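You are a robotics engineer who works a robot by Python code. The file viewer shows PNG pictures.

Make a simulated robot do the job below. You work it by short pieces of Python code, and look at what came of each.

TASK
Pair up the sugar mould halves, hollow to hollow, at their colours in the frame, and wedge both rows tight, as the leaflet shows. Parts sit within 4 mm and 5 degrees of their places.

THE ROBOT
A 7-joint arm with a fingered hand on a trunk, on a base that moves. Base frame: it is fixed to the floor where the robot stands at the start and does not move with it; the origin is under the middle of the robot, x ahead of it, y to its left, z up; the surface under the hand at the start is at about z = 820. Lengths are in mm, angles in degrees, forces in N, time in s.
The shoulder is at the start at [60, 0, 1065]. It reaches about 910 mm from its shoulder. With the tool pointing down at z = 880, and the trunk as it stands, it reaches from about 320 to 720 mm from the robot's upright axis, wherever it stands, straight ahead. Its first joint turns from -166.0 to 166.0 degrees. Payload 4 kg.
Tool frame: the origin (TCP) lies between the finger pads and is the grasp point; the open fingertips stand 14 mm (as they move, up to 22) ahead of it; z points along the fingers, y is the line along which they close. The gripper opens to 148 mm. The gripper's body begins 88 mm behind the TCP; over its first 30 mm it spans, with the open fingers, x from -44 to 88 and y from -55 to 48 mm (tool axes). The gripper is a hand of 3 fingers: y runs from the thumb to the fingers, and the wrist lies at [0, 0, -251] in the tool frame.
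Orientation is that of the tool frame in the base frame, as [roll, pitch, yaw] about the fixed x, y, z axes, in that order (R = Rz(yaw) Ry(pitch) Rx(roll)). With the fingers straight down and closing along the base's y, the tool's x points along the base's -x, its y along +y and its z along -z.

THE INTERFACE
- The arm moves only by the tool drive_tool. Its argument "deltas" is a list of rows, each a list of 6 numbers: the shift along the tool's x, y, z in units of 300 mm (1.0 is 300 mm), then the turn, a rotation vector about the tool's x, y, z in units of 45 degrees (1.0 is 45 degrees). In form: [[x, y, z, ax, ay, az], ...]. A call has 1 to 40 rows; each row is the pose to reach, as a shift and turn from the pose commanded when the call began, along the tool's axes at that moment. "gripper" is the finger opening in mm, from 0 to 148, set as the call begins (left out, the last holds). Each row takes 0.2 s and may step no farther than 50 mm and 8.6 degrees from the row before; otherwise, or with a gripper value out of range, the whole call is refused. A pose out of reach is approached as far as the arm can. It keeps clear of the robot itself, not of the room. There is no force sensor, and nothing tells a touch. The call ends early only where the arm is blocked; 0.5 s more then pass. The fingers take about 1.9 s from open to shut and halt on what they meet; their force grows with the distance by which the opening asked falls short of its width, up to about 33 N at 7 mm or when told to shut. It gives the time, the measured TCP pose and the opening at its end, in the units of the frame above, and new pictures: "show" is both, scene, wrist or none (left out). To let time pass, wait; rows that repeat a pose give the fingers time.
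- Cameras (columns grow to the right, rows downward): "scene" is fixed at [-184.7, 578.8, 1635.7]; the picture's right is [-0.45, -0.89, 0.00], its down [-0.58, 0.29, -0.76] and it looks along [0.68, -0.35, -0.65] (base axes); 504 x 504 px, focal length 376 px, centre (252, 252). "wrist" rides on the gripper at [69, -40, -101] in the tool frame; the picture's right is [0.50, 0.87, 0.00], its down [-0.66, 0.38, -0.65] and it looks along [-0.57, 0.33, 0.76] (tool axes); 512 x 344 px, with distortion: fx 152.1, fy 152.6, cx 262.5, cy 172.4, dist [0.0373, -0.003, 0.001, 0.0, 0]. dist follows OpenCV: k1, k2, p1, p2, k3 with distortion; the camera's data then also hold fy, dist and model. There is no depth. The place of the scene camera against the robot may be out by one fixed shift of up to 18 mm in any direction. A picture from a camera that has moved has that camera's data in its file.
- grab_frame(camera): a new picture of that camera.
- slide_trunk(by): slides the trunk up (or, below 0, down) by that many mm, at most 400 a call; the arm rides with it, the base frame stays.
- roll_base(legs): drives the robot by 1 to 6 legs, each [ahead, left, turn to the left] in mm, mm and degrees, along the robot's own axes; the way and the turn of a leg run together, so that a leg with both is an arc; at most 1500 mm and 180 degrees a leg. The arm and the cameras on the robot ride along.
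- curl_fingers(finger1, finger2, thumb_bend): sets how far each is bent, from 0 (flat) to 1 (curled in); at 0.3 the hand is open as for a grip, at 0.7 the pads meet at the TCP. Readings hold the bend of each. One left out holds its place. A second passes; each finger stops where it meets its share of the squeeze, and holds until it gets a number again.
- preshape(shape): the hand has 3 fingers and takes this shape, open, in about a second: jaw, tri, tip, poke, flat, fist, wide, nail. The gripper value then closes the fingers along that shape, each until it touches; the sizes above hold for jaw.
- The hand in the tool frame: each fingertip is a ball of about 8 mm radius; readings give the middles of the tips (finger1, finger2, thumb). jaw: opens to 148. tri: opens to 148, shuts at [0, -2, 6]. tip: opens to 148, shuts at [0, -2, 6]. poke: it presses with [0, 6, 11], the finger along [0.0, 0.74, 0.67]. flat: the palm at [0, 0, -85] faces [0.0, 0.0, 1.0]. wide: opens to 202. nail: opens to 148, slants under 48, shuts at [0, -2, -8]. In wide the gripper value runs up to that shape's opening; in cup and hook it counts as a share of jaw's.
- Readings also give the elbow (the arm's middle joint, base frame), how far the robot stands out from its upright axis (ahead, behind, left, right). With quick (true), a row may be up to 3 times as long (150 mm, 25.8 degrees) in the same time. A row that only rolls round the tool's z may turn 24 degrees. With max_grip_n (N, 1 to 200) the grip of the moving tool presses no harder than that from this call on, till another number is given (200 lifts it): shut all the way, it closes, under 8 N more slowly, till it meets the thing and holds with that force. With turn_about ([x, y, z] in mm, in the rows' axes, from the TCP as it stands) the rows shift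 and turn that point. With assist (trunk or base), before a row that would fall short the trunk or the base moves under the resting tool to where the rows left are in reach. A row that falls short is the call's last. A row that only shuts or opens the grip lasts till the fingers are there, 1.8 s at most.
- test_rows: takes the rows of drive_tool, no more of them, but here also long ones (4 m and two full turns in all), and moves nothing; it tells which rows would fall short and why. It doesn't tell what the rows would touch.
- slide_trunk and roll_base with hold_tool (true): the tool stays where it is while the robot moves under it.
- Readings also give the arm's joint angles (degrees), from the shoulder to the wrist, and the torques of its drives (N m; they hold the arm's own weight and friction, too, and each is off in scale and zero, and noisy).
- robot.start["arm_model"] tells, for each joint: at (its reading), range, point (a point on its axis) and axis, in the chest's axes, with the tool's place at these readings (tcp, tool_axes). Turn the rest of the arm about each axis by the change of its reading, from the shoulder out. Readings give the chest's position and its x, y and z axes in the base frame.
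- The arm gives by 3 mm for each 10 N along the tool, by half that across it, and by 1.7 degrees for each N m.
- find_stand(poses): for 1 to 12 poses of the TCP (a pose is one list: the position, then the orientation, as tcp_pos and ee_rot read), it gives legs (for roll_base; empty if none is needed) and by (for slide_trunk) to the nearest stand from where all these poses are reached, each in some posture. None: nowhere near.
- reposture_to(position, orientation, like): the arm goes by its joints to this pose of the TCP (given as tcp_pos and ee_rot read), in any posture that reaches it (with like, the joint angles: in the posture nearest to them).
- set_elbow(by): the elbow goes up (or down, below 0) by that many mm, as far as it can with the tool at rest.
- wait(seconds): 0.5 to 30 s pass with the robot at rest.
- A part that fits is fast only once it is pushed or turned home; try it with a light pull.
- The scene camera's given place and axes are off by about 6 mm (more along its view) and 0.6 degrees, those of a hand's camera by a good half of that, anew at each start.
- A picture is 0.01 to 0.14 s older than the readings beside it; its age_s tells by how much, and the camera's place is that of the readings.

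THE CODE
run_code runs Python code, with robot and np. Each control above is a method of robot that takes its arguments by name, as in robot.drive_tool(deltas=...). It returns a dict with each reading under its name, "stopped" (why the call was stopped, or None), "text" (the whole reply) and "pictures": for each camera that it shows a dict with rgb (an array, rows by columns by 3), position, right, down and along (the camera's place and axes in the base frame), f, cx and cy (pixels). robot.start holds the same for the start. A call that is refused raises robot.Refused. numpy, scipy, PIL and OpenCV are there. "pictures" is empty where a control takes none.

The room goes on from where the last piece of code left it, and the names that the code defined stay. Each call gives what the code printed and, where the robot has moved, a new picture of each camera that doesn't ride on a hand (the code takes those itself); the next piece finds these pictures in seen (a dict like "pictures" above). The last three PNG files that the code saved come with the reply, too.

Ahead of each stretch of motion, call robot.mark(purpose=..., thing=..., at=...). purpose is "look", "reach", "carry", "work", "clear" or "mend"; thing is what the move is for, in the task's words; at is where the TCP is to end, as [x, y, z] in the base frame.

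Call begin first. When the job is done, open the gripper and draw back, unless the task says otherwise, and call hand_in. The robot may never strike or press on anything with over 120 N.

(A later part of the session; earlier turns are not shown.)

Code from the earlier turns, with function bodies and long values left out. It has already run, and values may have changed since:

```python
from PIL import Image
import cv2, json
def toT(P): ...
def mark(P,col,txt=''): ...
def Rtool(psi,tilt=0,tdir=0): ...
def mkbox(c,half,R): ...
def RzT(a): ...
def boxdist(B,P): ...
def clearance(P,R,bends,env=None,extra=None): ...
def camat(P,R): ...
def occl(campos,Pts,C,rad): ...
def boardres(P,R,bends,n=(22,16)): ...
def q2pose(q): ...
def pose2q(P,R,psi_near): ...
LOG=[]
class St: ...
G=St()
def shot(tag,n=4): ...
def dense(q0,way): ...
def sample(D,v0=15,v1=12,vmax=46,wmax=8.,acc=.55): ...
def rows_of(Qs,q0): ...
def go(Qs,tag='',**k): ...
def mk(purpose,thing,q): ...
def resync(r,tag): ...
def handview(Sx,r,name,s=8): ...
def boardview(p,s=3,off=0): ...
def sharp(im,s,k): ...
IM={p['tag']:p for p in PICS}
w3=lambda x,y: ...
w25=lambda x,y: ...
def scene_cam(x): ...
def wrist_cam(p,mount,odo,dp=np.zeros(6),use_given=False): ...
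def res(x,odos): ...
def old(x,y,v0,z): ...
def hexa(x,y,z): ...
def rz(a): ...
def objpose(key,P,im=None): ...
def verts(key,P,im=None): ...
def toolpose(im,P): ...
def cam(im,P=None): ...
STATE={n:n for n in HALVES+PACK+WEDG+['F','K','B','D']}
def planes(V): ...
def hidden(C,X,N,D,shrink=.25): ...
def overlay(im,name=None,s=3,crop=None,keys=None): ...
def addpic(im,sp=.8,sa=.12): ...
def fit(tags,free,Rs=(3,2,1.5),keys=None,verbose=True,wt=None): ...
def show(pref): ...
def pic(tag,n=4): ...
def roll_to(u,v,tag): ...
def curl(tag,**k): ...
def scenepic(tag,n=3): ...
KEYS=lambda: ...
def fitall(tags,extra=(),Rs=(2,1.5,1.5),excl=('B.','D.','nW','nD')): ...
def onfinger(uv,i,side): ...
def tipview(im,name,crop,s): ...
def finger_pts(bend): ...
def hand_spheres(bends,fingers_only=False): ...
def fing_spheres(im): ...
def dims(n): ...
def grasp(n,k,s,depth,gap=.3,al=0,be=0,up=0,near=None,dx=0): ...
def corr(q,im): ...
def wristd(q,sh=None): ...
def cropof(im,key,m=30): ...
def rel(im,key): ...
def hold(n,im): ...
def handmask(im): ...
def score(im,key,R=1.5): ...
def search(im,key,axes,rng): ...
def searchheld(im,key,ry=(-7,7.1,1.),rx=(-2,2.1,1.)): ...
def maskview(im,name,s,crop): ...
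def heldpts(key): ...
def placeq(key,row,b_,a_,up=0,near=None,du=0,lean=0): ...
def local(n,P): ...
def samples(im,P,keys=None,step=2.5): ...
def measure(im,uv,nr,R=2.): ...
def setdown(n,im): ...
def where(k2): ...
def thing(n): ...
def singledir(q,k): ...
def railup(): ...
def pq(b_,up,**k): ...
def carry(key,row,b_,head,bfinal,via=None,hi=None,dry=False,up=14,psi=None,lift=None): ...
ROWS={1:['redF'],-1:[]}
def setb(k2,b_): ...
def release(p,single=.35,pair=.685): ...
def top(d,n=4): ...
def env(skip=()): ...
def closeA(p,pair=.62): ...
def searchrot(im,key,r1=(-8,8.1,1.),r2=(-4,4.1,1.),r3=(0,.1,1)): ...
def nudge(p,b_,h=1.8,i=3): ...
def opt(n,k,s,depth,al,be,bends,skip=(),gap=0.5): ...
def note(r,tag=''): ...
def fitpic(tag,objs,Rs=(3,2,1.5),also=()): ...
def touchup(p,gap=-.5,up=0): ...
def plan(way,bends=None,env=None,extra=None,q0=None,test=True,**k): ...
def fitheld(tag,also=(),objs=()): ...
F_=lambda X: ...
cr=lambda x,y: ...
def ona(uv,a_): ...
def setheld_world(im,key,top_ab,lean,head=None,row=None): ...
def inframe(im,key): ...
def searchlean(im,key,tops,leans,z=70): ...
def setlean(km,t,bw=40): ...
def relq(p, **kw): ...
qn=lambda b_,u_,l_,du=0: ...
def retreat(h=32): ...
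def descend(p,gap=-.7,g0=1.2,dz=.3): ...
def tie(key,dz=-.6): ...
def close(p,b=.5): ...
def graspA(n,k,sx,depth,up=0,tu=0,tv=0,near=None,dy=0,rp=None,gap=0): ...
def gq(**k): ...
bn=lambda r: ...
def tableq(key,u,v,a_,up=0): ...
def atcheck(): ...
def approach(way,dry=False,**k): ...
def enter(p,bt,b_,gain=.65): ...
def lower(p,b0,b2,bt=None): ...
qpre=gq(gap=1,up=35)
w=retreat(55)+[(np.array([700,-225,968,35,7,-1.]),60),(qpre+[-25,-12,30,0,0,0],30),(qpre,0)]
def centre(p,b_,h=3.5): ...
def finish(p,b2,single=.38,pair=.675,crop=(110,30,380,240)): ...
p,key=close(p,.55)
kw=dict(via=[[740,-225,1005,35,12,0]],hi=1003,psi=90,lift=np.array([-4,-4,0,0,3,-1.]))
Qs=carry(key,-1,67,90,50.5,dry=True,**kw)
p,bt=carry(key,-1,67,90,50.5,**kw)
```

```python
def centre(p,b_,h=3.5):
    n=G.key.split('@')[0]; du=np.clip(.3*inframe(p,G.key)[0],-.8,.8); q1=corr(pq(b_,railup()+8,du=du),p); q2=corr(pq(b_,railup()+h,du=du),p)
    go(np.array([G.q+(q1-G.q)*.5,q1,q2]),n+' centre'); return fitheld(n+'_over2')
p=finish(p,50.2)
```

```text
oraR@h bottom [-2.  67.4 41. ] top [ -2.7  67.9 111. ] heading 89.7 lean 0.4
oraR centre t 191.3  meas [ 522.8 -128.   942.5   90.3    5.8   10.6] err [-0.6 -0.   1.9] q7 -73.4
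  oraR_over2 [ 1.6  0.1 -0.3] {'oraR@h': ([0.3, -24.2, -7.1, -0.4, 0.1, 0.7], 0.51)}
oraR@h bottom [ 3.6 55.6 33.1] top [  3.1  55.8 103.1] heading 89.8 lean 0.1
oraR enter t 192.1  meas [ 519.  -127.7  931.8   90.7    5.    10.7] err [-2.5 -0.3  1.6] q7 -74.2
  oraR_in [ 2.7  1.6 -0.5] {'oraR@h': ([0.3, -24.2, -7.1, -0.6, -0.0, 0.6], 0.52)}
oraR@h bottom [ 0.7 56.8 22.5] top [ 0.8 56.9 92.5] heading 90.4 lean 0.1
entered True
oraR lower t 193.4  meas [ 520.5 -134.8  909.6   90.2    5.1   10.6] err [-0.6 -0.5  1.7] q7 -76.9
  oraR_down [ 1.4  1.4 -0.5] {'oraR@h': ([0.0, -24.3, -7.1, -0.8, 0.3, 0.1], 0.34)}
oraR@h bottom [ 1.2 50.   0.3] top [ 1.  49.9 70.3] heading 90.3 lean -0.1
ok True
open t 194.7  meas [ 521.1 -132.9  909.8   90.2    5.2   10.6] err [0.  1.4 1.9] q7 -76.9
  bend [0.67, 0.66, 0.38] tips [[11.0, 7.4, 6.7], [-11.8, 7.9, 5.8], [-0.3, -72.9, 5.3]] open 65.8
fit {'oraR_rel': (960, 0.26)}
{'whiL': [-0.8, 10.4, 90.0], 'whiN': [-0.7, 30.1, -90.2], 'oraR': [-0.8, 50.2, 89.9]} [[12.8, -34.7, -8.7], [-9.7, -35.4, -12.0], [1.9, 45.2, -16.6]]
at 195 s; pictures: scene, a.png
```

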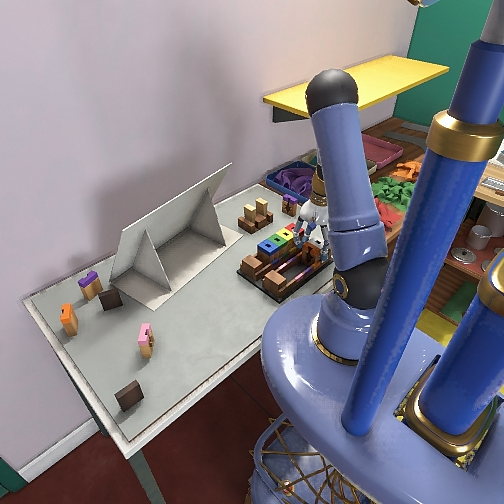

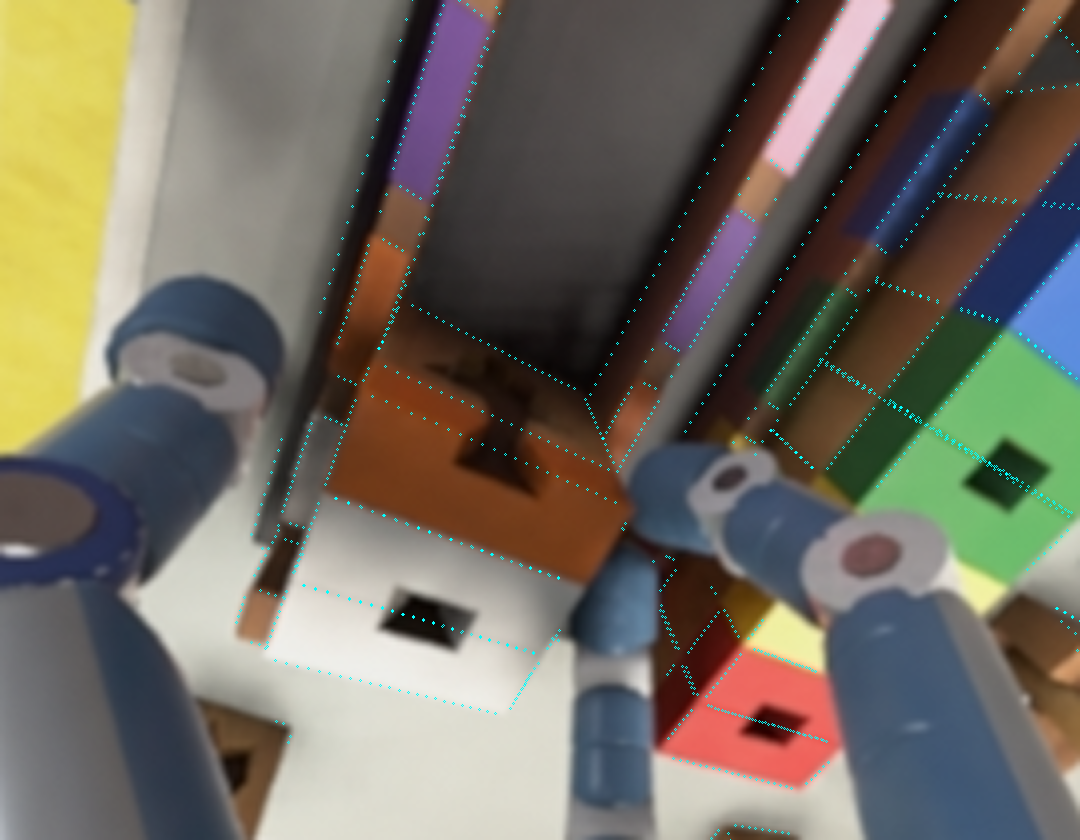

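```python
REF=['S0','yelL_pre']
G.job=dict(n='oraL',k=2,s=-1,depth=12,al=2,be=8,dx=0)
qpre=gq(gap=1,up=35,near=220); print(qpre,wristd(qpre))
G.job['near']=230
w=retreat(55)+[(np.array([590,440,975,205,3,5.]),90),(qpre+[-25,-10,30,-6,0,0],35),(qpre,0)]
Qs=approach(w,v0=6,dry=True); print(max(wristd(q) for q in Qs)); assert G.worst['board']>20
p=approach(w,v0=6)
p,r=descend(p,gap=-1.5,g0=.7)
overlay(p,'a.png',4,(110,30,380,240))
```

```text
[752.6 517.2 931.  241.7   5.5   6.1] 646.9
24 rows; clear {'oraR': 0.6, 'whiN': 1.0, 'whiL': 5.0, 'oraL': 16.3, 'redF': 20.2} board 64 wall 164
646.9
24 rows; clear {'oraR': 0.6, 'whiN': 1.0, 'whiL': 5.0, 'oraL': 16.3, 'redF': 20.2} board 64 wall 164
oraL pre t 200.1  meas [753.9 517.2 932.9 241.6   5.4   6. ] err [ 1.3 -0.   1.9] q7 -111.8
  oraL_pre [-1.7  2.3 -0.2] {'oraL': ([780.7, 503.1, 61.8], 0.65)}
[[-8.3, 39.6, 22.1], [13.9, 38.5, 26.4], [1.9, -37.6, 27.4]]
4 rows; clear {'oraL': 0.3, 'table': 46.9, 'purL': 48.0, 'pakF': 62.7, 'board': 63.1} board 63 wall 164
oraL down t 201.2  meas [755.6 514.4 893.7 241.6   5.4   6. ] err [ 0.9  1.2 -1. ] q7 -112.0
  oraL_at [-0.7  0.6  1.4] {'oraL': ([780.7, 503.0, 61.8], 0.7)}
[[-11.4, 35.6, -15.5], [10.8, 34.5, -11.2], [-1.2, -41.6, -10.2]]
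ok True
at 201 s; pictures: scene, a.png
```

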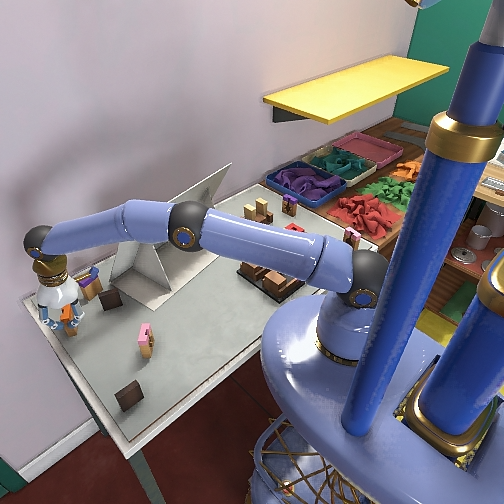

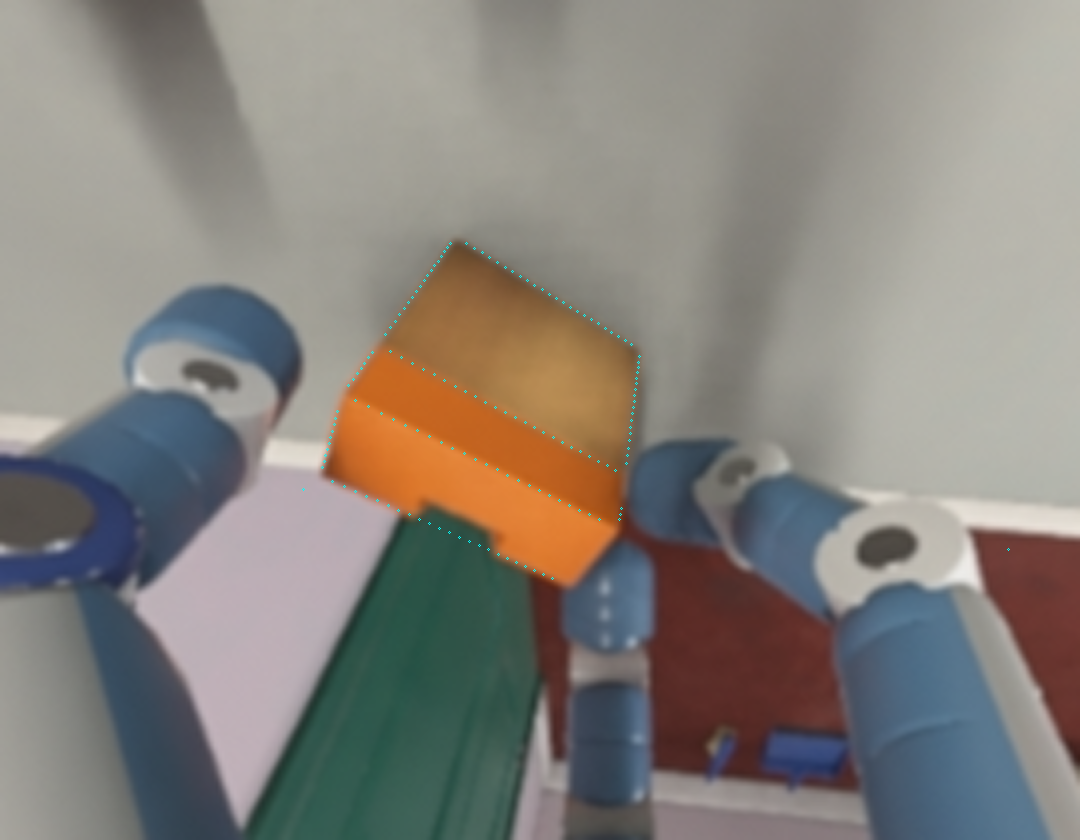

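```python
p,key=close(p,.55)
kw=dict(via=[[600,430,995,205,3,5]],hi=992,psi=90,lift=np.array([-8,-4,0,-2,0,0.]))
Qs=carry(key,-1,86,-90,70,dry=True,**kw); print(max(wristd(q) for q in Qs)); assert G.worst['board']>20 and G.worst['pnkL']>10
p,bt=carry(key,-1,86,-90,70,**kw)
assert G.sc>.35
p=finish(p,70.2)
```

```text
close t 202.4  meas [755.6 514.2 896.  241.6   5.4   6. ] err [0.9 1.  1.3] q7 -111.9
  bend [0.68, 0.68, 0.47] tips [[8.7, 7.4, 6.7], [-9.1, 7.0, 6.8], [-0.2, -55.7, 6.9]] open 48.5
search 0.56 (np.float64(2.0), np.float64(0.0))
  oraL_held [-0.3  0.5 -0.1] {'oraL@h': ([-2.2, -25.0, -6.0, 1.7, -0.2, 0.3], 0.66)}
[[ -9.2  32.3 -14.2]
 [  8.5  31.9 -11.9]
 [ -0.1 -30.8 -13. ]]
bottom [779.7 503.3 833. ] lean [-1.5  0.6]
[521.3 -97.6 949.1  90.3  -0.2  -7.7]
24 rows; clear {'table': 5.5, 'F3': 12.6, 'F8': 12.9, 'oraR': 14.2, 'pnkL': 26.5} board 53 wall 174
643.4
[521.3 -97.6 949.1  90.3  -0.2  -7.7]
24 rows; clear {'table': 5.5, 'F3': 12.6, 'F8': 12.9, 'oraR': 14.2, 'pnkL': 26.5} board 53 wall 174
oraL carry t 207.6  meas [519.4 -98.4 949.7  90.2  -0.1  -7.8] err [-1.2  0.8  1.8] q7 -37.9
  oraL_over [ 2.3 -0.6 -0.7] {'oraL@h': ([-3.3, -25.4, -5.5, 1.4, -0.2, 0.6], 0.56)}
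oraL@h bottom [ 0.3 82.8 41.3] top [ -0.3  82.8 111.3] heading -90.2 lean 0.0
oraL@h bottom [ 0.3 82.8 41.3] top [ -0.3  82.8 111.3] heading -90.2 lean 0.0
oraL centre t 208.5  meas [ 520.9 -105.   940.    91.    -0.4   -7.5] err [-0.1  0.2  2.3] q7 -40.7
  oraL_over2 [ 1.2 -1.2 -0.6] {'oraL@h': ([-3.3, -25.5, -5.5, 1.4, -0.2, 0.5], 0.58)}
oraL@h bottom [ 0.1 76.  31.9] top [ -0.2  75.6 101.9] heading -89.5 lean -0.3
oraL lower t 210.2  meas [ 521.1 -111.3  908.7   90.3   -0.7   -7.8] err [-0.  -0.4  2.8] q7 -42.8
  oraL_down [ 1.6 -0.  -1.3] {'oraL@h': ([-3.3, -26.0, -5.5, -0.2, -0.4, -0.2], 0.29)}
oraL@h bottom [ 2.  70.2  0.1] top [ 0.4 70.5 70.1] heading -89.2 lean 0.3
ok True
open t 211.5  meas [ 520.9 -111.8  907.1   90.3   -0.7   -7.8] err [-0.3 -0.9  1.2] q7 -42.9
  bend [0.67, 0.67, 0.37] tips [[12.5, 6.5, 6.6], [-12.3, 9.0, 6.5], [-0.3, -73.4, 5.8]] open 67.0
fit {'oraL_rel': (923, 0.22)}
{'whiL': [-0.8, 10.2, 90.0], 'whiN': [-0.7, 30.1, -90.2], 'oraR': [-0.3, 49.9, 90.3], 'oraL': [1.0, 70.4, -91.0]} [[-14.3, 31.0, -14.6], [10.2, 34.1, -11.2], [-0.1, -48.6, -11.1]]
at 211 s; pictures: scene, a.png
```

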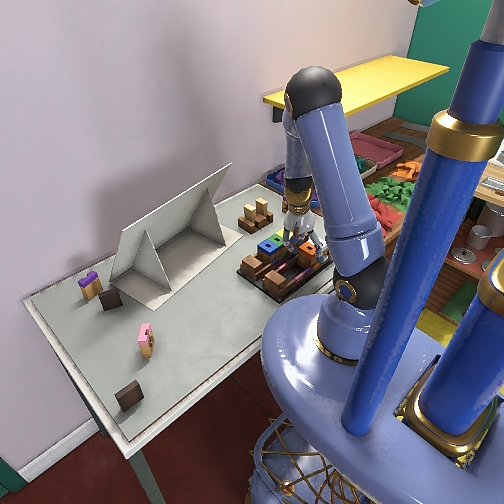

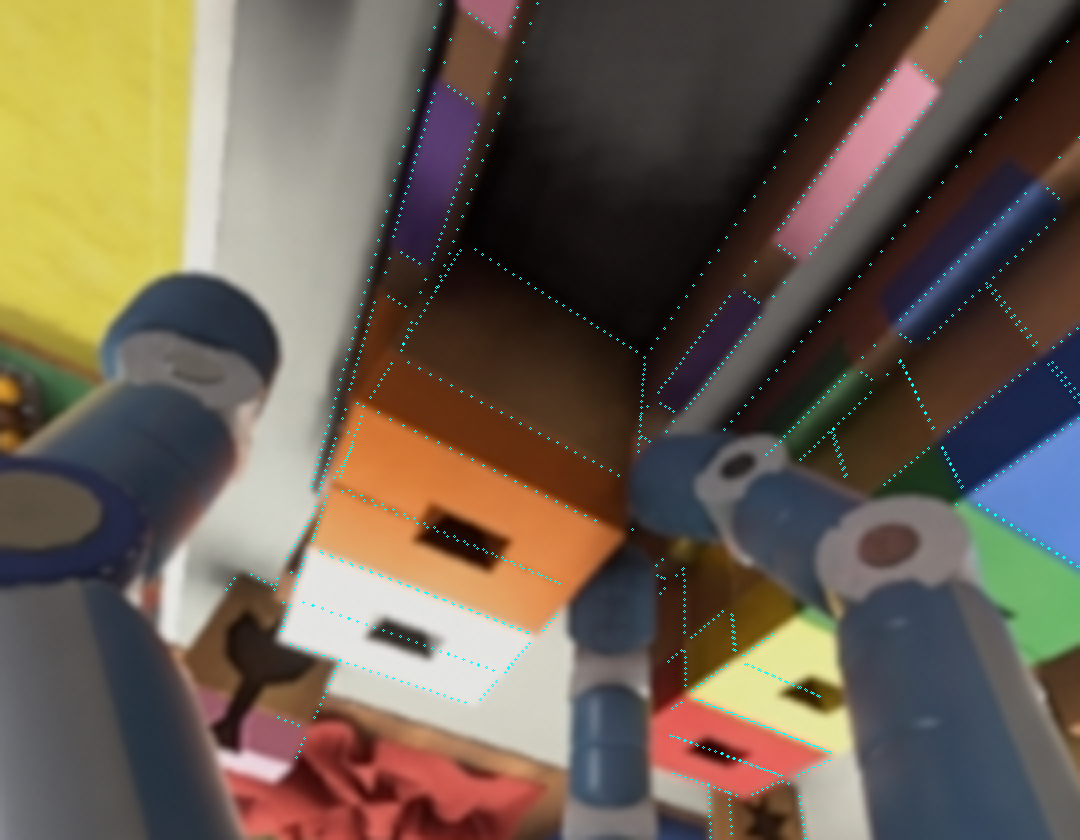

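```python
import inspect
names=[k for k,v in globals().items() if callable(v) and getattr(v,'__module__',None) in (None,'__main__','builtins',__name__) and not k.startswith('_')]
s=scenepic('M2',3); Image.fromarray(cv2.resize(np.clip(s['rgb'],0,255).astype(np.uint8),None,fx=2,fy=2,interpolation=cv2.INTER_CUBIC)).save('s.png')
for al,be,d in [(-4,-9,9),(-2,-6,10),(0,-6,10),(2,-6,11),(-2,-9,11)]:
    opt('purR',2,1,d,al,be,G.r['bend'])
print(G.r['bend'],G.r['joint angles'])
print([ (t,k) for t,k in [(l[0],l[2].round().tolist()) for l in LOG[-22:]]])
```

```text
noise 1.0813037051085115
purR 2 1 9 -4 -9 [ 764. -306.  899.   94.    5.   -9.] 644.1 {'wdgR': 39.3, 'table': 47.9, 'K0': 56.6}
purR 2 1 10 -2 -6 [ 764. -306.  898.   94.    2.   -6.] 659.4 {'wdgR': 41.7, 'table': 49.5, 'K0': 56.9}
purR 2 1 10 0 -6 [ 764. -306.  898.   94.    0.   -6.] 666.4 {'wdgR': 41.4, 'table': 50.8, 'K0': 56.8}
purR 2 1 11 2 -6 [ 764. -306.  897.   94.   -2.   -6.] 673.4 {'wdgR': 40.8, 'table': 49.7, 'K0': 56.2}
purR 2 1 11 -2 -9 [ 764. -306.  897.   94.    3.   -9.] 651.1 {'wdgR': 38.5, 'table': 48.5, 'K0': 55.3}
[0.67, 0.67, 0.37] [4.3, 27.8, -28.7, 127.5, 14.0, 24.9, -42.9]
[('close', [539.0, 295.0, 897.0, 132.0, -1.0, -1.0]), ('whiN carry', [523.0, -138.0, 950.0, 91.0, -1.0, 1.0]), ('whiN centre', [522.0, -144.0, 942.0, 92.0, -1.0, 0.0]), ('whiN nudge', [521.0, -146.0, 940.0, 92.0, -1.0, 0.0]), ('whiN enter', [522.0, -146.0, 933.0, 92.0, -1.0, 0.0]), ('whiN lower', [522.0, -153.0, 910.0, 92.0, -1.0, -0.0]), ('open', [522.0, -153.0, 910.0, 92.0, -1.0, -0.0]), ('oraR pre', [850.0, -204.0, 933.0, 21.0, 12.0, -2.0]), ('oraR down', [850.0, -202.0, 896.0, 21.0, 12.0, -2.0]), ('close', [850.0, -202.0, 896.0, 21.0, 12.0, -2.0]), ('oraR carry', [521.0, -117.0, 950.0, 90.0, 6.0, 10.0]), ('oraR centre',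 [523.0, -128.0, 941.0, 91.0, 5.0, 11.0]), ('oraR enter', [522.0, -127.0, 930.0, 91.0, 5.0, 11.0]), ('oraR lower', [521.0, -134.0, 908.0, 90.0, 5.0, 11.0]), ('open', [521.0, -134.0, 908.0, 90.0, 5.0, 11.0]), ('oraL pre', [753.0, 517.0, 931.0, 242.0, 6.0, 6.0]), ('oraL down', [755.0, 513.0, 895.0, 242.0, 6.0, 6.0]), ('close', [755.0, 513.0, 895.0, 242.0, 6.0, 6.0]), ('oraL carry', [521.0, -99.0, 948.0, 91.0, 0.0, -8.0]), ('oraL centre', [521.0, -105.0, 938.0, 91.0, -0.0, -8.0]), ('oraL lower', [521.0, -111.0, 906.0, 90.0, -1.0, -8.0]), ('open', [521.0, -111.0, 906.0, 90.0, -1.0, -8.0])]
at 211 s; pictures: s.png
```

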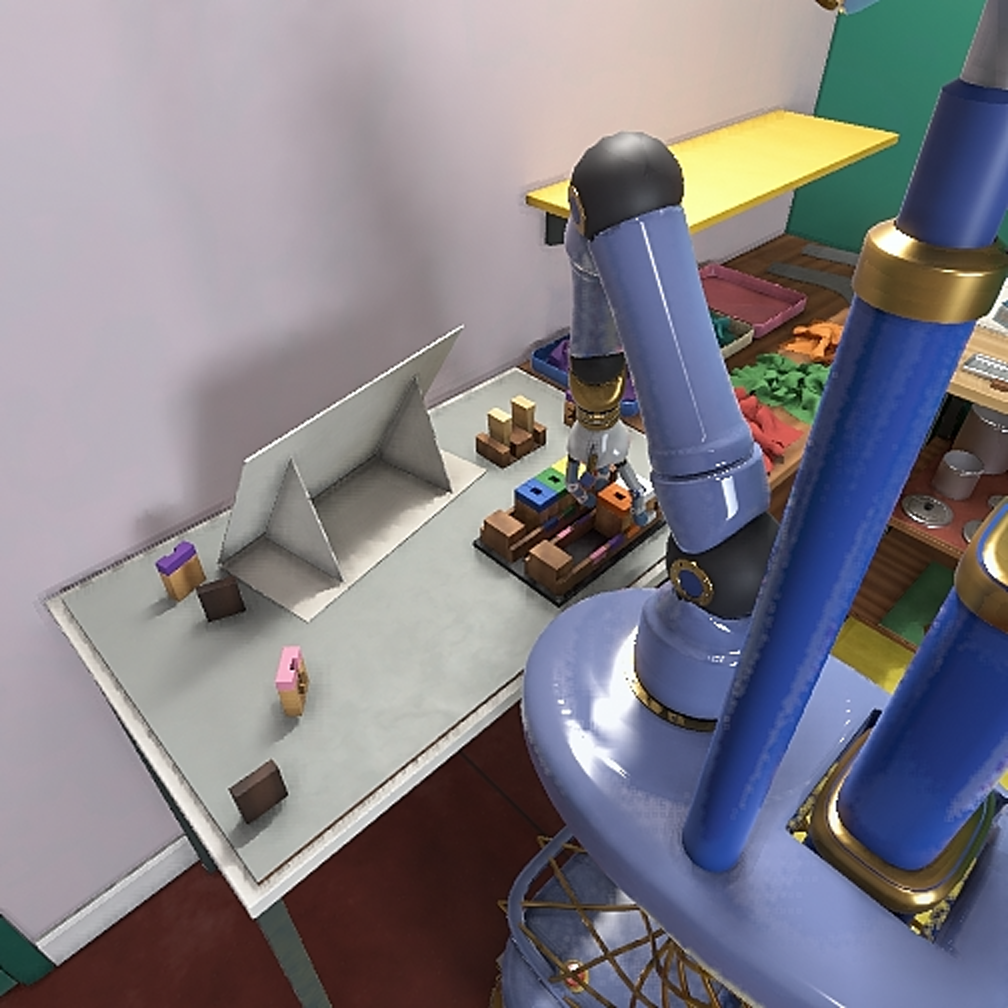

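```python
G.job=dict(n='purR',k=2,s=1,depth=11,al=-2,be=-8.5,dx=0,near=90); REF=['S0','R0','redF_pre']
qpre=gq(gap=1,up=35); print(qpre,wristd(qpre),wristd(gq()))
way=retreat(55)+[(np.array([640,-235,985,92,1,-8.]),60),(np.array([qpre[0]-15,qpre[1],965,*qpre[3:]]),25),(qpre,0)]
Qs=approach(way,v0=6,dry=True); print(Qs.round())
```

```text
[ 764.3 -305.7  931.7   93.8    2.6   -8.3] 654.3 652.3
12 rows; clear {'oraL': -1.9, 'oraR': -0.5, 'whiN': 10.0, 'purR': 16.8, 'grnN': 19.0} board 145 wall 178
[[ 524. -111.  913.   90.   -1.   -8.]
 [ 524. -111.  926.   90.   -1.   -8.]
 [ 525. -111.  948.   90.   -1.   -8.]
 [ 544. -132.  965.   91.   -0.   -8.]
 [ 574. -164.  971.   91.    0.   -8.]
 [ 604. -196.  977.   91.    0.   -8.]
 [ 636. -227.  981.   92.    1.   -8.]
 [ 671. -254.  979.   93.    1.   -8.]
 [ 707. -279.  973.   93.    2.   -8.]
 [ 741. -300.  964.   94.    2.   -8.]
 [ 758. -306.  946.   94.    3.   -8.]
 [ 764. -306.  932.   94.    3.   -8.]]
at 211 s; pictures: scene
```

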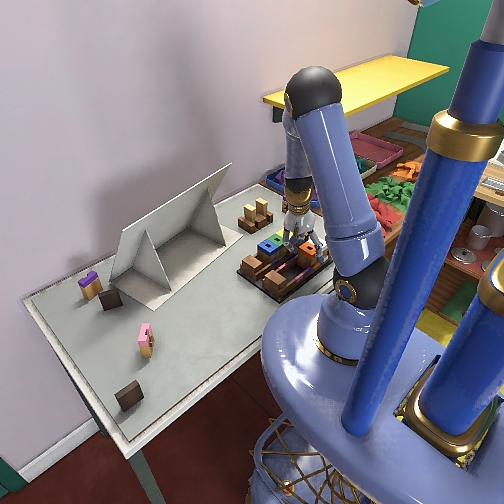

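```python
p=approach(way,v0=6); overlay(p,'a.png',3)
```

```text
12 rows; clear {'oraL': -1.9, 'oraR': -0.5, 'whiN': 10.0, 'purR': 16.8, 'grnN': 19.0} board 145 wall 178
purR pre t 214.2  meas [ 761.2 -304.7  933.7   93.4    2.4   -8.6] err [-3.2  1.   2. ] q7 -43.6
  purR_pre [1.2 1.4 0.3] {'purR': ([733.6, -308.7, 93.4], 0.66)}
[[14.6, -36.1, 23.8], [-9.6, -36.2, 27.2], [2.7, 41.7, 23.6]]
at 214 s; pictures: scene, a.png
```

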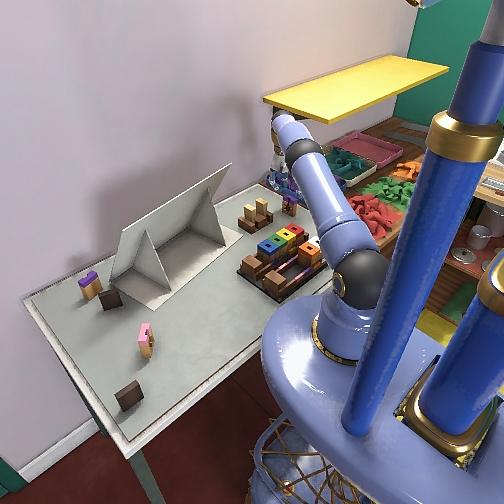

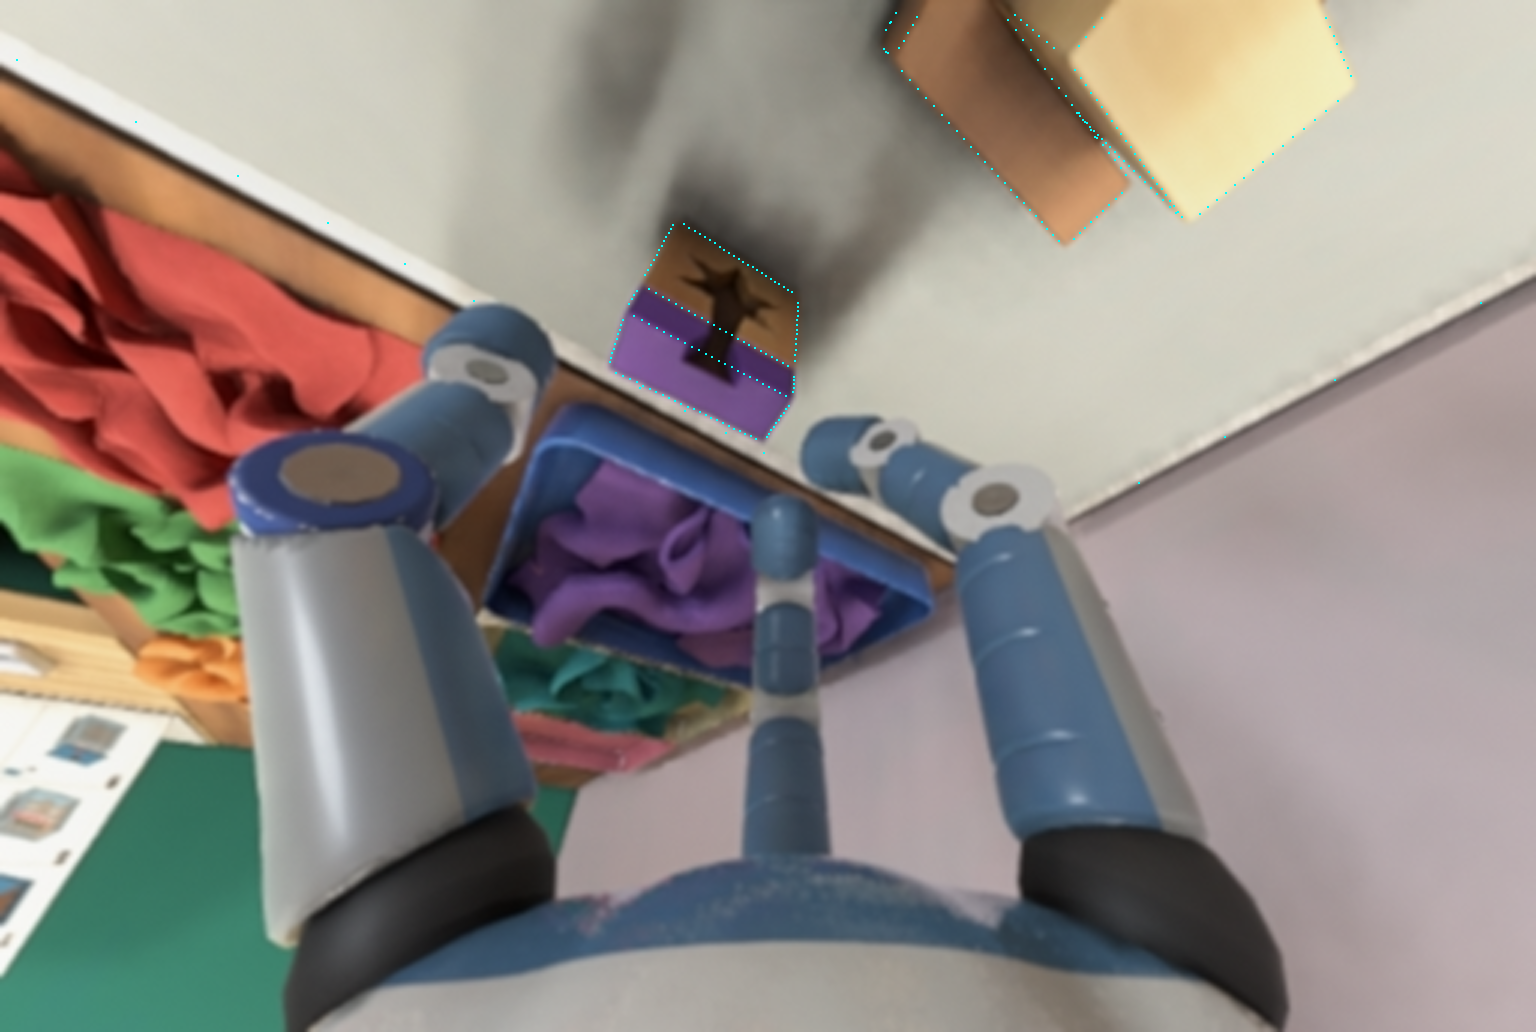

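```python
p,r=descend(p,gap=-1.3,g0=.7)
if G.ok: p,key=close(p,.55)
overlay(p,'a.png',4,(110,30,380,240))
```

```text
4 rows; clear {'purR': -0.4, 'wdgR': 40.7, 'table': 46.6, 'K0': 56.1, 'bins': 56.6} board 142 wall 178
purR down t 215.5  meas [ 763.2 -308.5  896.9   94.1    2.6   -8.4] err [-0.3 -0.4  2.1] q7 -44.1
  purR_at [ 0.1  0.1 -0.4] {'purR': ([733.6, -308.7, 93.5], 0.55)}
[[9.9, -36.4, -13.6], [-14.3, -36.6, -10.3], [-2.5, 41.4, -14.0]]
ok True
close t 216.5  meas [ 763.3 -308.5  897.2   94.1    2.6   -8.4] err [-0.2 -0.4  2.4] q7 -44.1
  bend [0.68, 0.67, 0.48] tips [[7.3, 7.5, 6.7], [-7.7, 6.7, 8.2], [-0.4, -55.4, 8.1]] open 48.4
search 0.4 (np.float64(-5.0), np.float64(0.0))
  purR_held [-0.   0.2 -0.6] {'purR@h': ([1.3, -24.3, -6.6, 0.1, -0.4, -1.0], 0.55)}
[[  3.8 -32.4 -12.9]
 [-11.3 -31.4 -12.3]
 [ -3.5  30.5 -15.5]]
bottom [ 738.5 -308.4  832.2] lean [0.2 0.5]
at 217 s; pictures: scene, a.png
```

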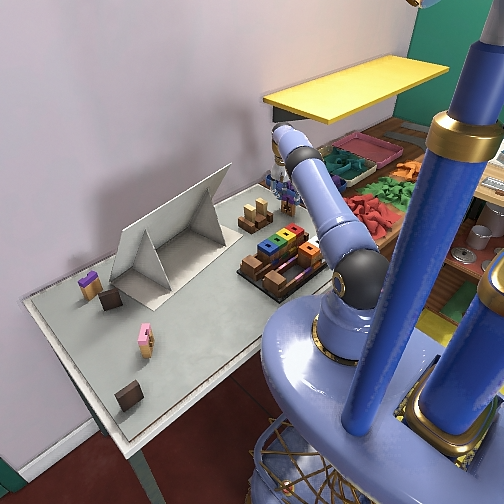

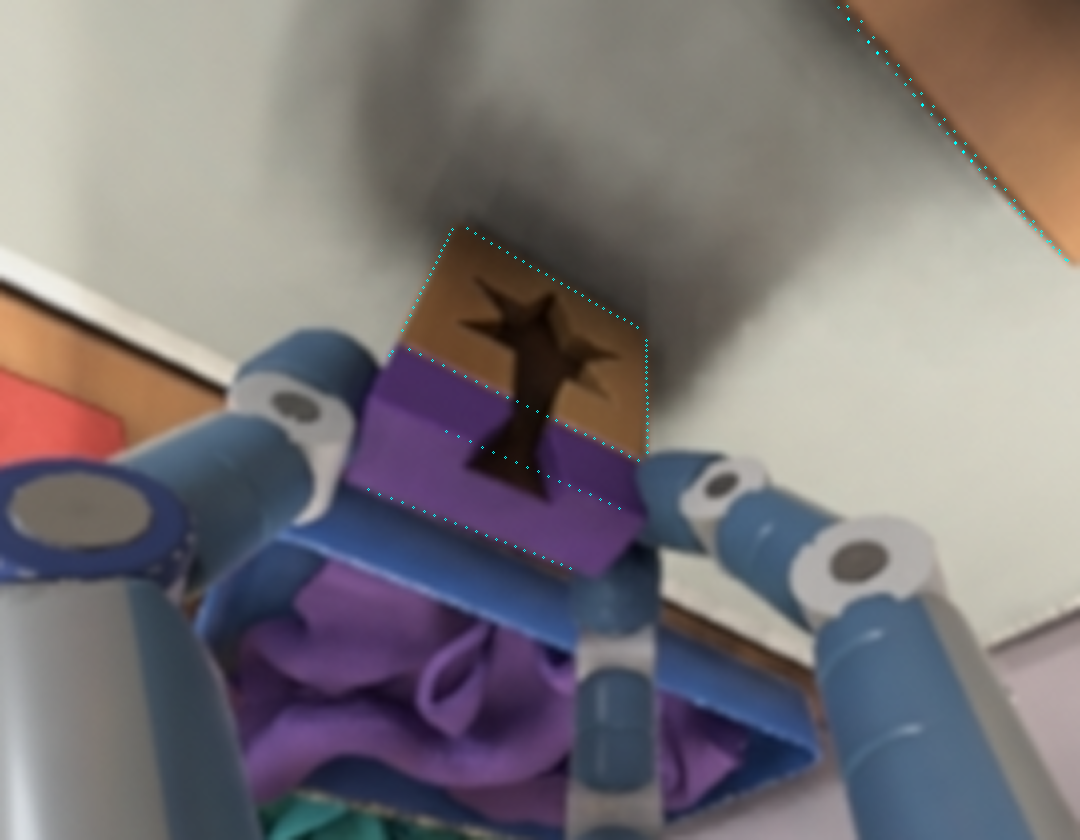

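```python
print({m:where(STATE[m]).round(1).tolist() for m in ROWS[-1]})
Qs=carry(key,-1,106,90,90.4,via=[(650,-235,1003,92,2,-8)],hi=1000,psi=90,dry=True); print(Qs.round())
if min(v for k,v in G.worst.items() if k not in ('purR','table'))>6:
    p,bt=carry(key,-1,106,90,90.4,via=[(650,-235,1003,92,2,-8)],hi=1000,psi=90); overlay(p,'a.png',4,(110,30,380,240))
```

```text
{'whiL': [-0.8, 10.2, 90.0], 'whiN': [-0.7, 30.1, -90.2], 'oraR': [-0.3, 49.9, 90.3], 'oraL': [1.0, 70.4, -91.0]}
[520.9 -81.4 950.   89.5   2.1  -8.1]
13 rows; clear {'table': 4.5, 'oraL': 11.1, 'F3': 12.2, 'F8': 12.2, 'oraR': 20.3} board 139 wall 179
[[ 764. -308.  907.   94.    3.   -8.]
 [ 764. -308.  928.   94.    3.   -8.]
 [ 763. -308.  964.   94.    3.   -8.]
 [ 742. -294.  996.   94.    3.   -8.]
 [ 705. -270. 1000.   93.    2.   -8.]
 [ 670. -245. 1001.   92.    2.   -8.]
 [ 637. -216. 1001.   92.    2.   -8.]
 [ 608. -184. 1000.   91.    2.   -8.]
 [ 580. -151. 1000.   91.    2.   -8.]
 [ 551. -117.  999.   90.    2.   -8.]
 [ 528.  -89.  986.   90.    2.   -8.]
 [ 522.  -82.  963.   90.    2.   -8.]
 [ 521.  -81.  948.   90.    2.   -8.]]
[520.9 -81.4 950.   89.5   2.1  -8.1]
13 rows; clear {'table': 4.5, 'oraL': 11.1, 'F3': 12.2, 'F8': 12.2, 'oraR': 20.3} board 139 wall 179
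purR carry t 219.6  meas [521.3 -80.5 948.5  89.7   2.2  -7.9] err [0.2 0.6 0.3] q7 -33.1
  purR_over [ 1.3 -0.4 -0.4] {'purR@h': ([1.3, -24.7, -7.0, 0.3, -0.5, -0.8], 0.58)}
purR@h bottom [  1.1 106.1  40.3] top [  1.1 106.2 110.3] heading 89.8 lean 0.0
at 220 s; pictures: scene, a.png
```

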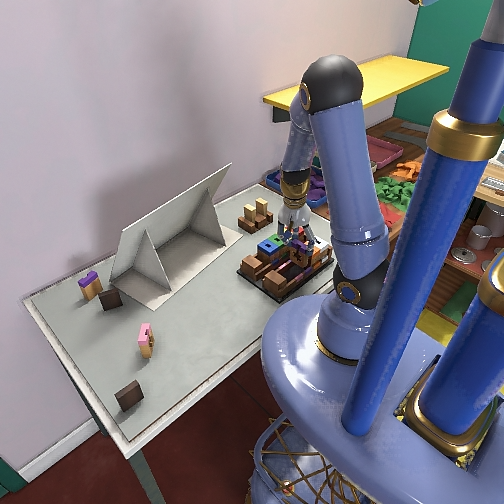

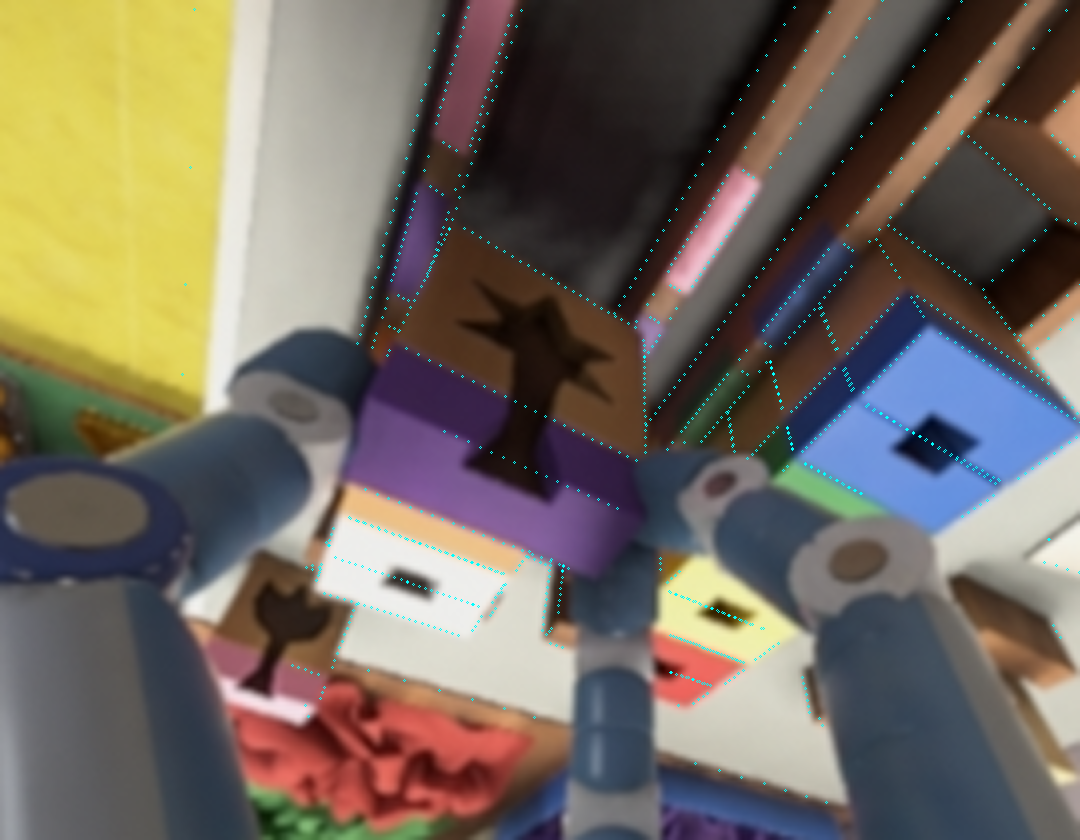

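```python
assert G.sc>.35
p=finish(p,90.3)
```

```text
purR@h bottom [  1.1 106.1  40.3] top [  1.1 106.2 110.3] heading 89.8 lean 0.0
purR centre t 220.4  meas [519.4 -89.8 940.1  89.7   2.1  -7.9] err [-0.9  0.7  0.8] q7 -36.0
  purR_over2 [ 2.2 -0.4 -0.2] {'purR@h': ([1.3, -24.8, -7.0, 0.1, -0.7, -0.9], 0.68)}
purR@h bottom [ 0.1 96.5 32.1] top [ -0.   96.6 102.1] heading 90.0 lean 0.0
purR lower t 222.2  meas [520.  -96.8 908.5  89.7   2.2  -7.9] err [-0.4 -0.1  1.1] q7 -41.8
  purR_down [ 1.8  0.3 -0.7] {'purR@h': ([1.2, -25.1, -7.0, 0.2, -0.6, -0.9], 0.47)}
purR@h bottom [ 0.2 90.3  0.1] top [ 0.1 90.3 70.1] heading 90.0 lean -0.0
ok True
open t 223.5  meas [520.1 -97.  908.4  89.7   2.2  -7.9] err [-0.4 -0.3  1. ] q7 -41.7
  bend [0.67, 0.66, 0.37] tips [[9.8, 8.2, 7.0], [-12.1, 8.7, 5.3], [-0.3, -76.0, 6.0]] open 69.0
fit {'purR_rel': (894, 0.22)}
{'whiL': [-0.8, 10.0, 90.0], 'whiN': [-0.7, 29.9, -90.2], 'oraR': [-0.6, 50.0, 89.8], 'oraL': [1.2, 70.6, -89.1], 'purR': [-0.5, 90.7, 91.0]} [[5.2, -34.7, -13.6], [-16.2, -34.4, -8.9], [-2.5, 49.8, -14.6]]
at 223 s; pictures: scene, a.png
```

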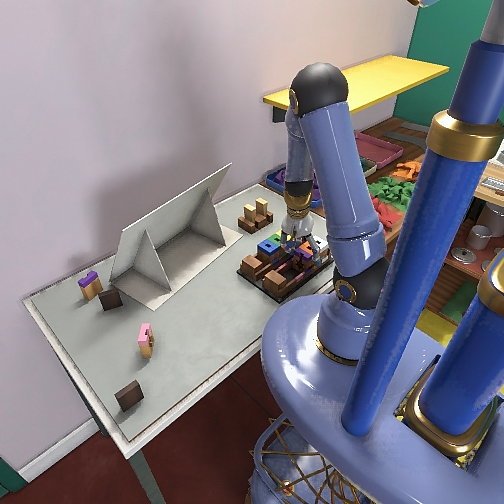

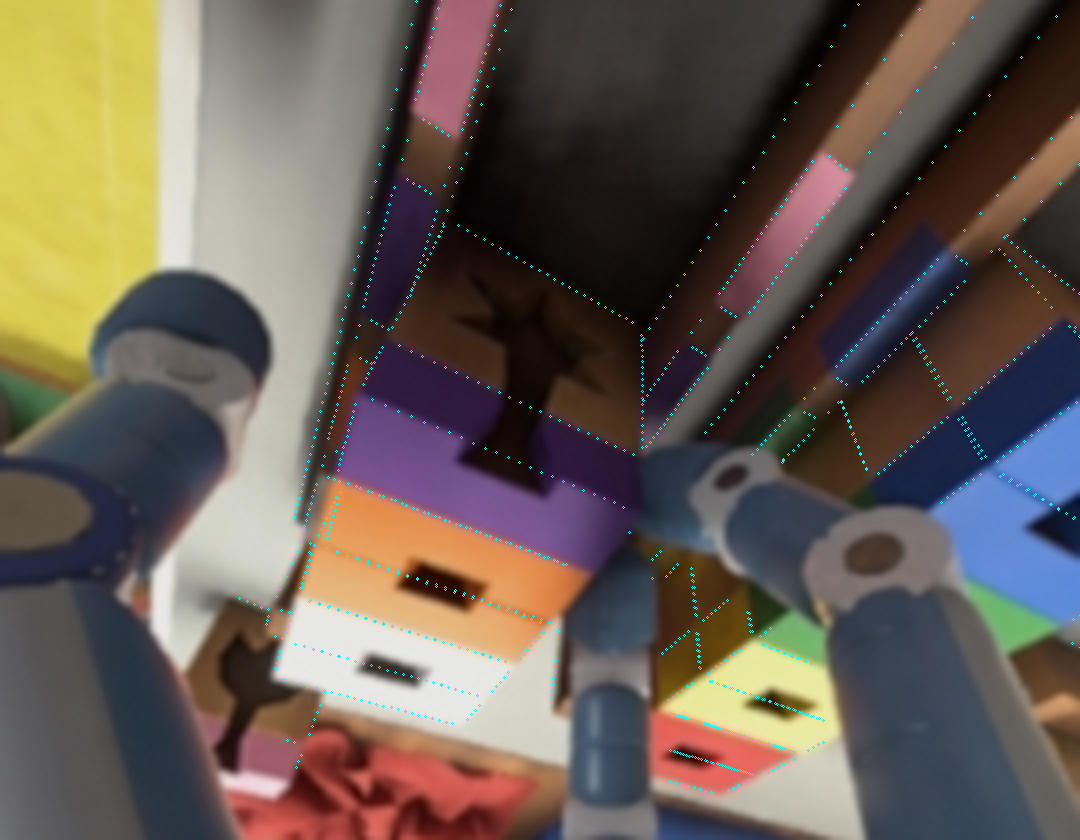

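```python
for al,be,d in [(2,4,11),(2,6,11),(0,8,11),(2,8,11)]:
    q=grasp('purL',2,-1,d,gap=.5,al=al,be=be,near=190); print(al,be,q.round(),wristd(q,(213,255,G.r['chest position'][2])),top(clearance(*q2pose(q),[.67,.66,.37],env(['purL'])),4))
for n,s_,al,be,nr in [('pnkR',1,2,0,90),('pnkR',1,2,-4,90),('pnkL',-1,2,0,90)]:
    q=grasp(n,2,s_,11,gap=.5,al=al,be=be,near=nr); print(n,al,be,q.round(),wristd(q,(213,255,G.r['chest position'][2])),top(clearance(*q2pose(q),[.67,.66,.37],env([n])),4))
print(G.r['chest position'],G.r['chest axes'],G.stand)
print([t for t in IM if t.startswith('L') or t.startswith('M') or 'L_pre' in t])
```

```text
2 4 [850. 435. 897. 197.   4.  -1.] 644.7 {'board': 15.4, 'pakF': 36.4, 'table': 50.1, 'gusset': 91.3}
2 6 [850. 435. 897. 197.   6.  -0.] 635.7 {'board': 13.9, 'pakF': 35.3, 'table': 49.7, 'gusset': 90.9}
0 8 [850. 434. 897. 197.   8.   2.] 626.9 {'board': 9.1, 'pakF': 33.9, 'table': 49.4, 'gusset': 86.4}
2 8 [850. 435. 897. 197.   8.   0.] 626.8 {'board': 13.1, 'pakF': 34.2, 'table': 49.3, 'gusset': 90.2}
pnkR 2 0 [ 489. -305.  897.   81.   -2.    0.] 629.6 {'table': 50.9, 'F1': 72.0, 'whiL': 78.0, 'F13': 80.2}
pnkR 2 -4 [ 489. -305.  897.   81.   -3.   -4.] 615.2 {'table': 50.1, 'F1': 68.1, 'whiL': 74.3, 'F13': 76.2}
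pnkL 2 0 [606. 375. 897.  47.  -1.   1.] 416.0 {'table': 50.9, 'pakN': 67.4, 'board': 71.7, 'gusset': 103.6}
[118.2, 140.3, 1136.8] [[0.958, 0.2868, -0.0001], [-0.2868, 0.958, 0.0], [0.0001, 0.0001, 1.0]] 4
['L1', 'yelL_pre', 'bluL_pre', 'M1', 'whiL_pre', 'oraL_pre', 'M2']
at 223 s; pictures: none, as the robot has not moved
```

```python
for al,be,d in [(2,2,11),(5,2,11),(6,4,11),(8,4,11),(8,6,11),(10,6,11)]:
    q=grasp('purL',2,-1,d,gap=.5,al=al,be=be,near=190); P,R=q2pose(q); S=hand_spheres([.67,.66,.37]); C=P+S[:,:3]@R.T; E=env(['purL']); dd=boxdist(E['board'],C)-S[:,3]; i=dd.argmin()
    print(al,be,q.round(),wristd(q,(213,260,1136)),round(dd[i],1),S[i],toT(C[i])[0].round(), 'wrist',(dd[-3]).round())
print(E['board'])
q=grasp('purL',2,1,11,gap=.5,al=0,be=4,near=20); print(q,wristd(q,(213,260,1136)),top(clearance(*q2pose(q),[.67,.66,.37],env(['purL'])),4))
```

```text
2 2 [851. 435. 897. 197.   2.  -1.] 652.3 17.4 [  74.  -43. -110.   20.] [ 787.  375. 1006.] wrist 112.0
5 2 [850. 435. 897. 197.   3.  -4.] 652.3 23.3 [  74.  -43. -110.   20.] [ 785.  381. 1008.] wrist 118.0
6 4 [850. 435. 897. 197.   6.  -5.] 643.4 23.4 [  74.  -43. -110.   20.] [ 781.  382. 1006.] wrist 114.0
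8 4 [850. 435. 897. 196.   6.  -7.] 643.6 27.5 [  74.  -43. -110.   20.] [ 780.  386. 1007.] wrist 119.0
8 6 [850. 435. 897. 196.   8.  -6.] 634.8 26.3 [  74.  -43. -110.   20.] [ 776.  384. 1004.] wrist 112.0
10 6 [850. 435. 898. 196.   9.  -8.] 635.2 30.4 [  74.  -43. -110.   20.] [ 774.  388. 1005.] wrist 117.0
(array([758.5, 368.7, 962.3]), array([212.3, 152. ,   4. ]), array([[-0.5, -0.4,  0.8],
       [ 0.9, -0.2,  0.4],
       [ 0. ,  0.9,  0.5]]))
[868.  376.2 896.9  16.8   3.8   1.2] 647.9 {'board': 5.8, 'table': 50.1, 'wall': 51.1, 'pakF': 55.3}
at 223 s; pictures: none, as the robot has not moved
```

```python
G.job=dict(n='purL',k=2,s=-1,depth=11,al=6,be=4,dx=0,near=190)
qup=np.array([535,-60,985,100,2,-5.])
Qs=plan(retreat(55)+[(qup,0)],env=env(),v0=6,v1=20); go(Qs,'up')
mk('reach',thing('purL'),gq()); r=roll_to(153,260,'roll L2'); print(G.q)
REF=['S0','L1','yelL_pre']
qpre=gq(gap=1,up=35); print(qpre,wristd(qpre),wristd(gq()))
way=[(np.array([600,440,990,165,3,-5.]),70),(np.array([790,465,985,196,6,-5.]),50),(qpre+[-3,8,20,0,0,0],12),(qpre,0)]
Qs=approach(way,v0=15,dry=True); print(Qs.round())
```

```text
5 rows; clear {'oraL': -1.9, 'purR': -0.8, 'oraR': 4.4, 'grnN': 20.9, 'whiN': 21.1} board 202 wall 407
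up t 224.9  meas [535.3 -60.9 986.1 100.    2.1  -5.5] err [ 0.3 -0.9  1.1] q7 -38.8
roll L2 t 226.6  meas [534.8 100.6 985.1 100.    2.   -5.2] err [0. 0. 0.] q7 -39.3
base [150.5 258. ] 17.0
chest [ 153.2  261.3 1136.5]
[534.8 100.6 985.1 100.    2.   -5.2]
[850.1 435.6 932.3 196.5   5.5  -4.6] 644.4 642.9
16 rows; clear {'purL': 17.8, 'board': 30.3, 'pakF': 51.5, 'pnkL': 71.8, 'gusset': 78.9} board 30 wall 99
[[539. 120. 985. 104.   2.  -5.]
 [545. 154. 986. 110.   2.  -5.]
 [553. 195. 986. 118.   2.  -5.]
 [561. 237. 987. 126.   2.  -5.]
 [569. 278. 988. 134.   3.  -5.]
 [577. 320. 988. 142.   3.  -5.]
 [585. 361. 989. 150.   3.  -5.]
 [596. 400. 989. 158.   3.  -5.]
 [618. 429. 989. 166.   3.  -5.]
 [654. 446. 989. 174.   4.  -5.]
 [699. 453. 987. 181.   5.  -5.]
 [745. 459. 986. 189.   5.  -5.]
 [790. 460. 980. 195.   6.  -5.]
 [828. 451. 963. 196.   6.  -5.]
 [847. 441. 947. 197.   6.  -5.]
 [850. 436. 932. 197.   6.  -5.]]
at 227 s; pictures: scene
```

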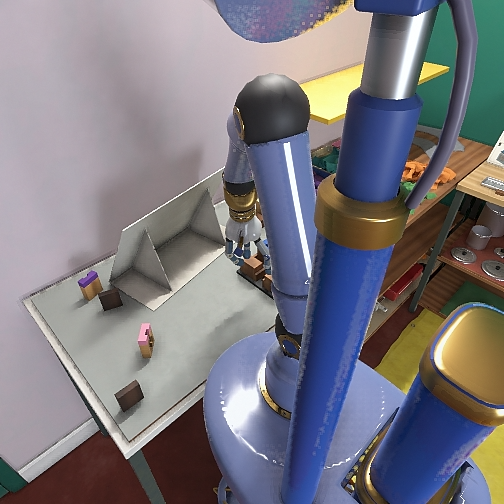

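```python
p=approach(way,v0=15); overlay(p,'a.png',3); print(toT(G.r['elbow'])[0] if 'elbow' in G.r else [k for k in G.r])
```

```text
16 rows; clear {'purL': 17.8, 'board': 30.3, 'pakF': 51.5, 'pnkL': 71.8, 'gusset': 78.9} board 30 wall 99
purL pre t 230.2  meas [849.1 438.9 934.  196.4   5.5  -4.5] err [-1.   3.4  1.7] q7 -85.6
  purL_pre [-0.6  1.  -0.8] {'purL': ([859.0, 405.9, 17.1], 0.82)}
[[-10.2, 41.5, 23.6], [12.1, 41.5, 25.0], [-0.4, -34.0, 32.4]]
[ 520.8  354.6 1240.7]
at 230 s; pictures: scene, a.png
```

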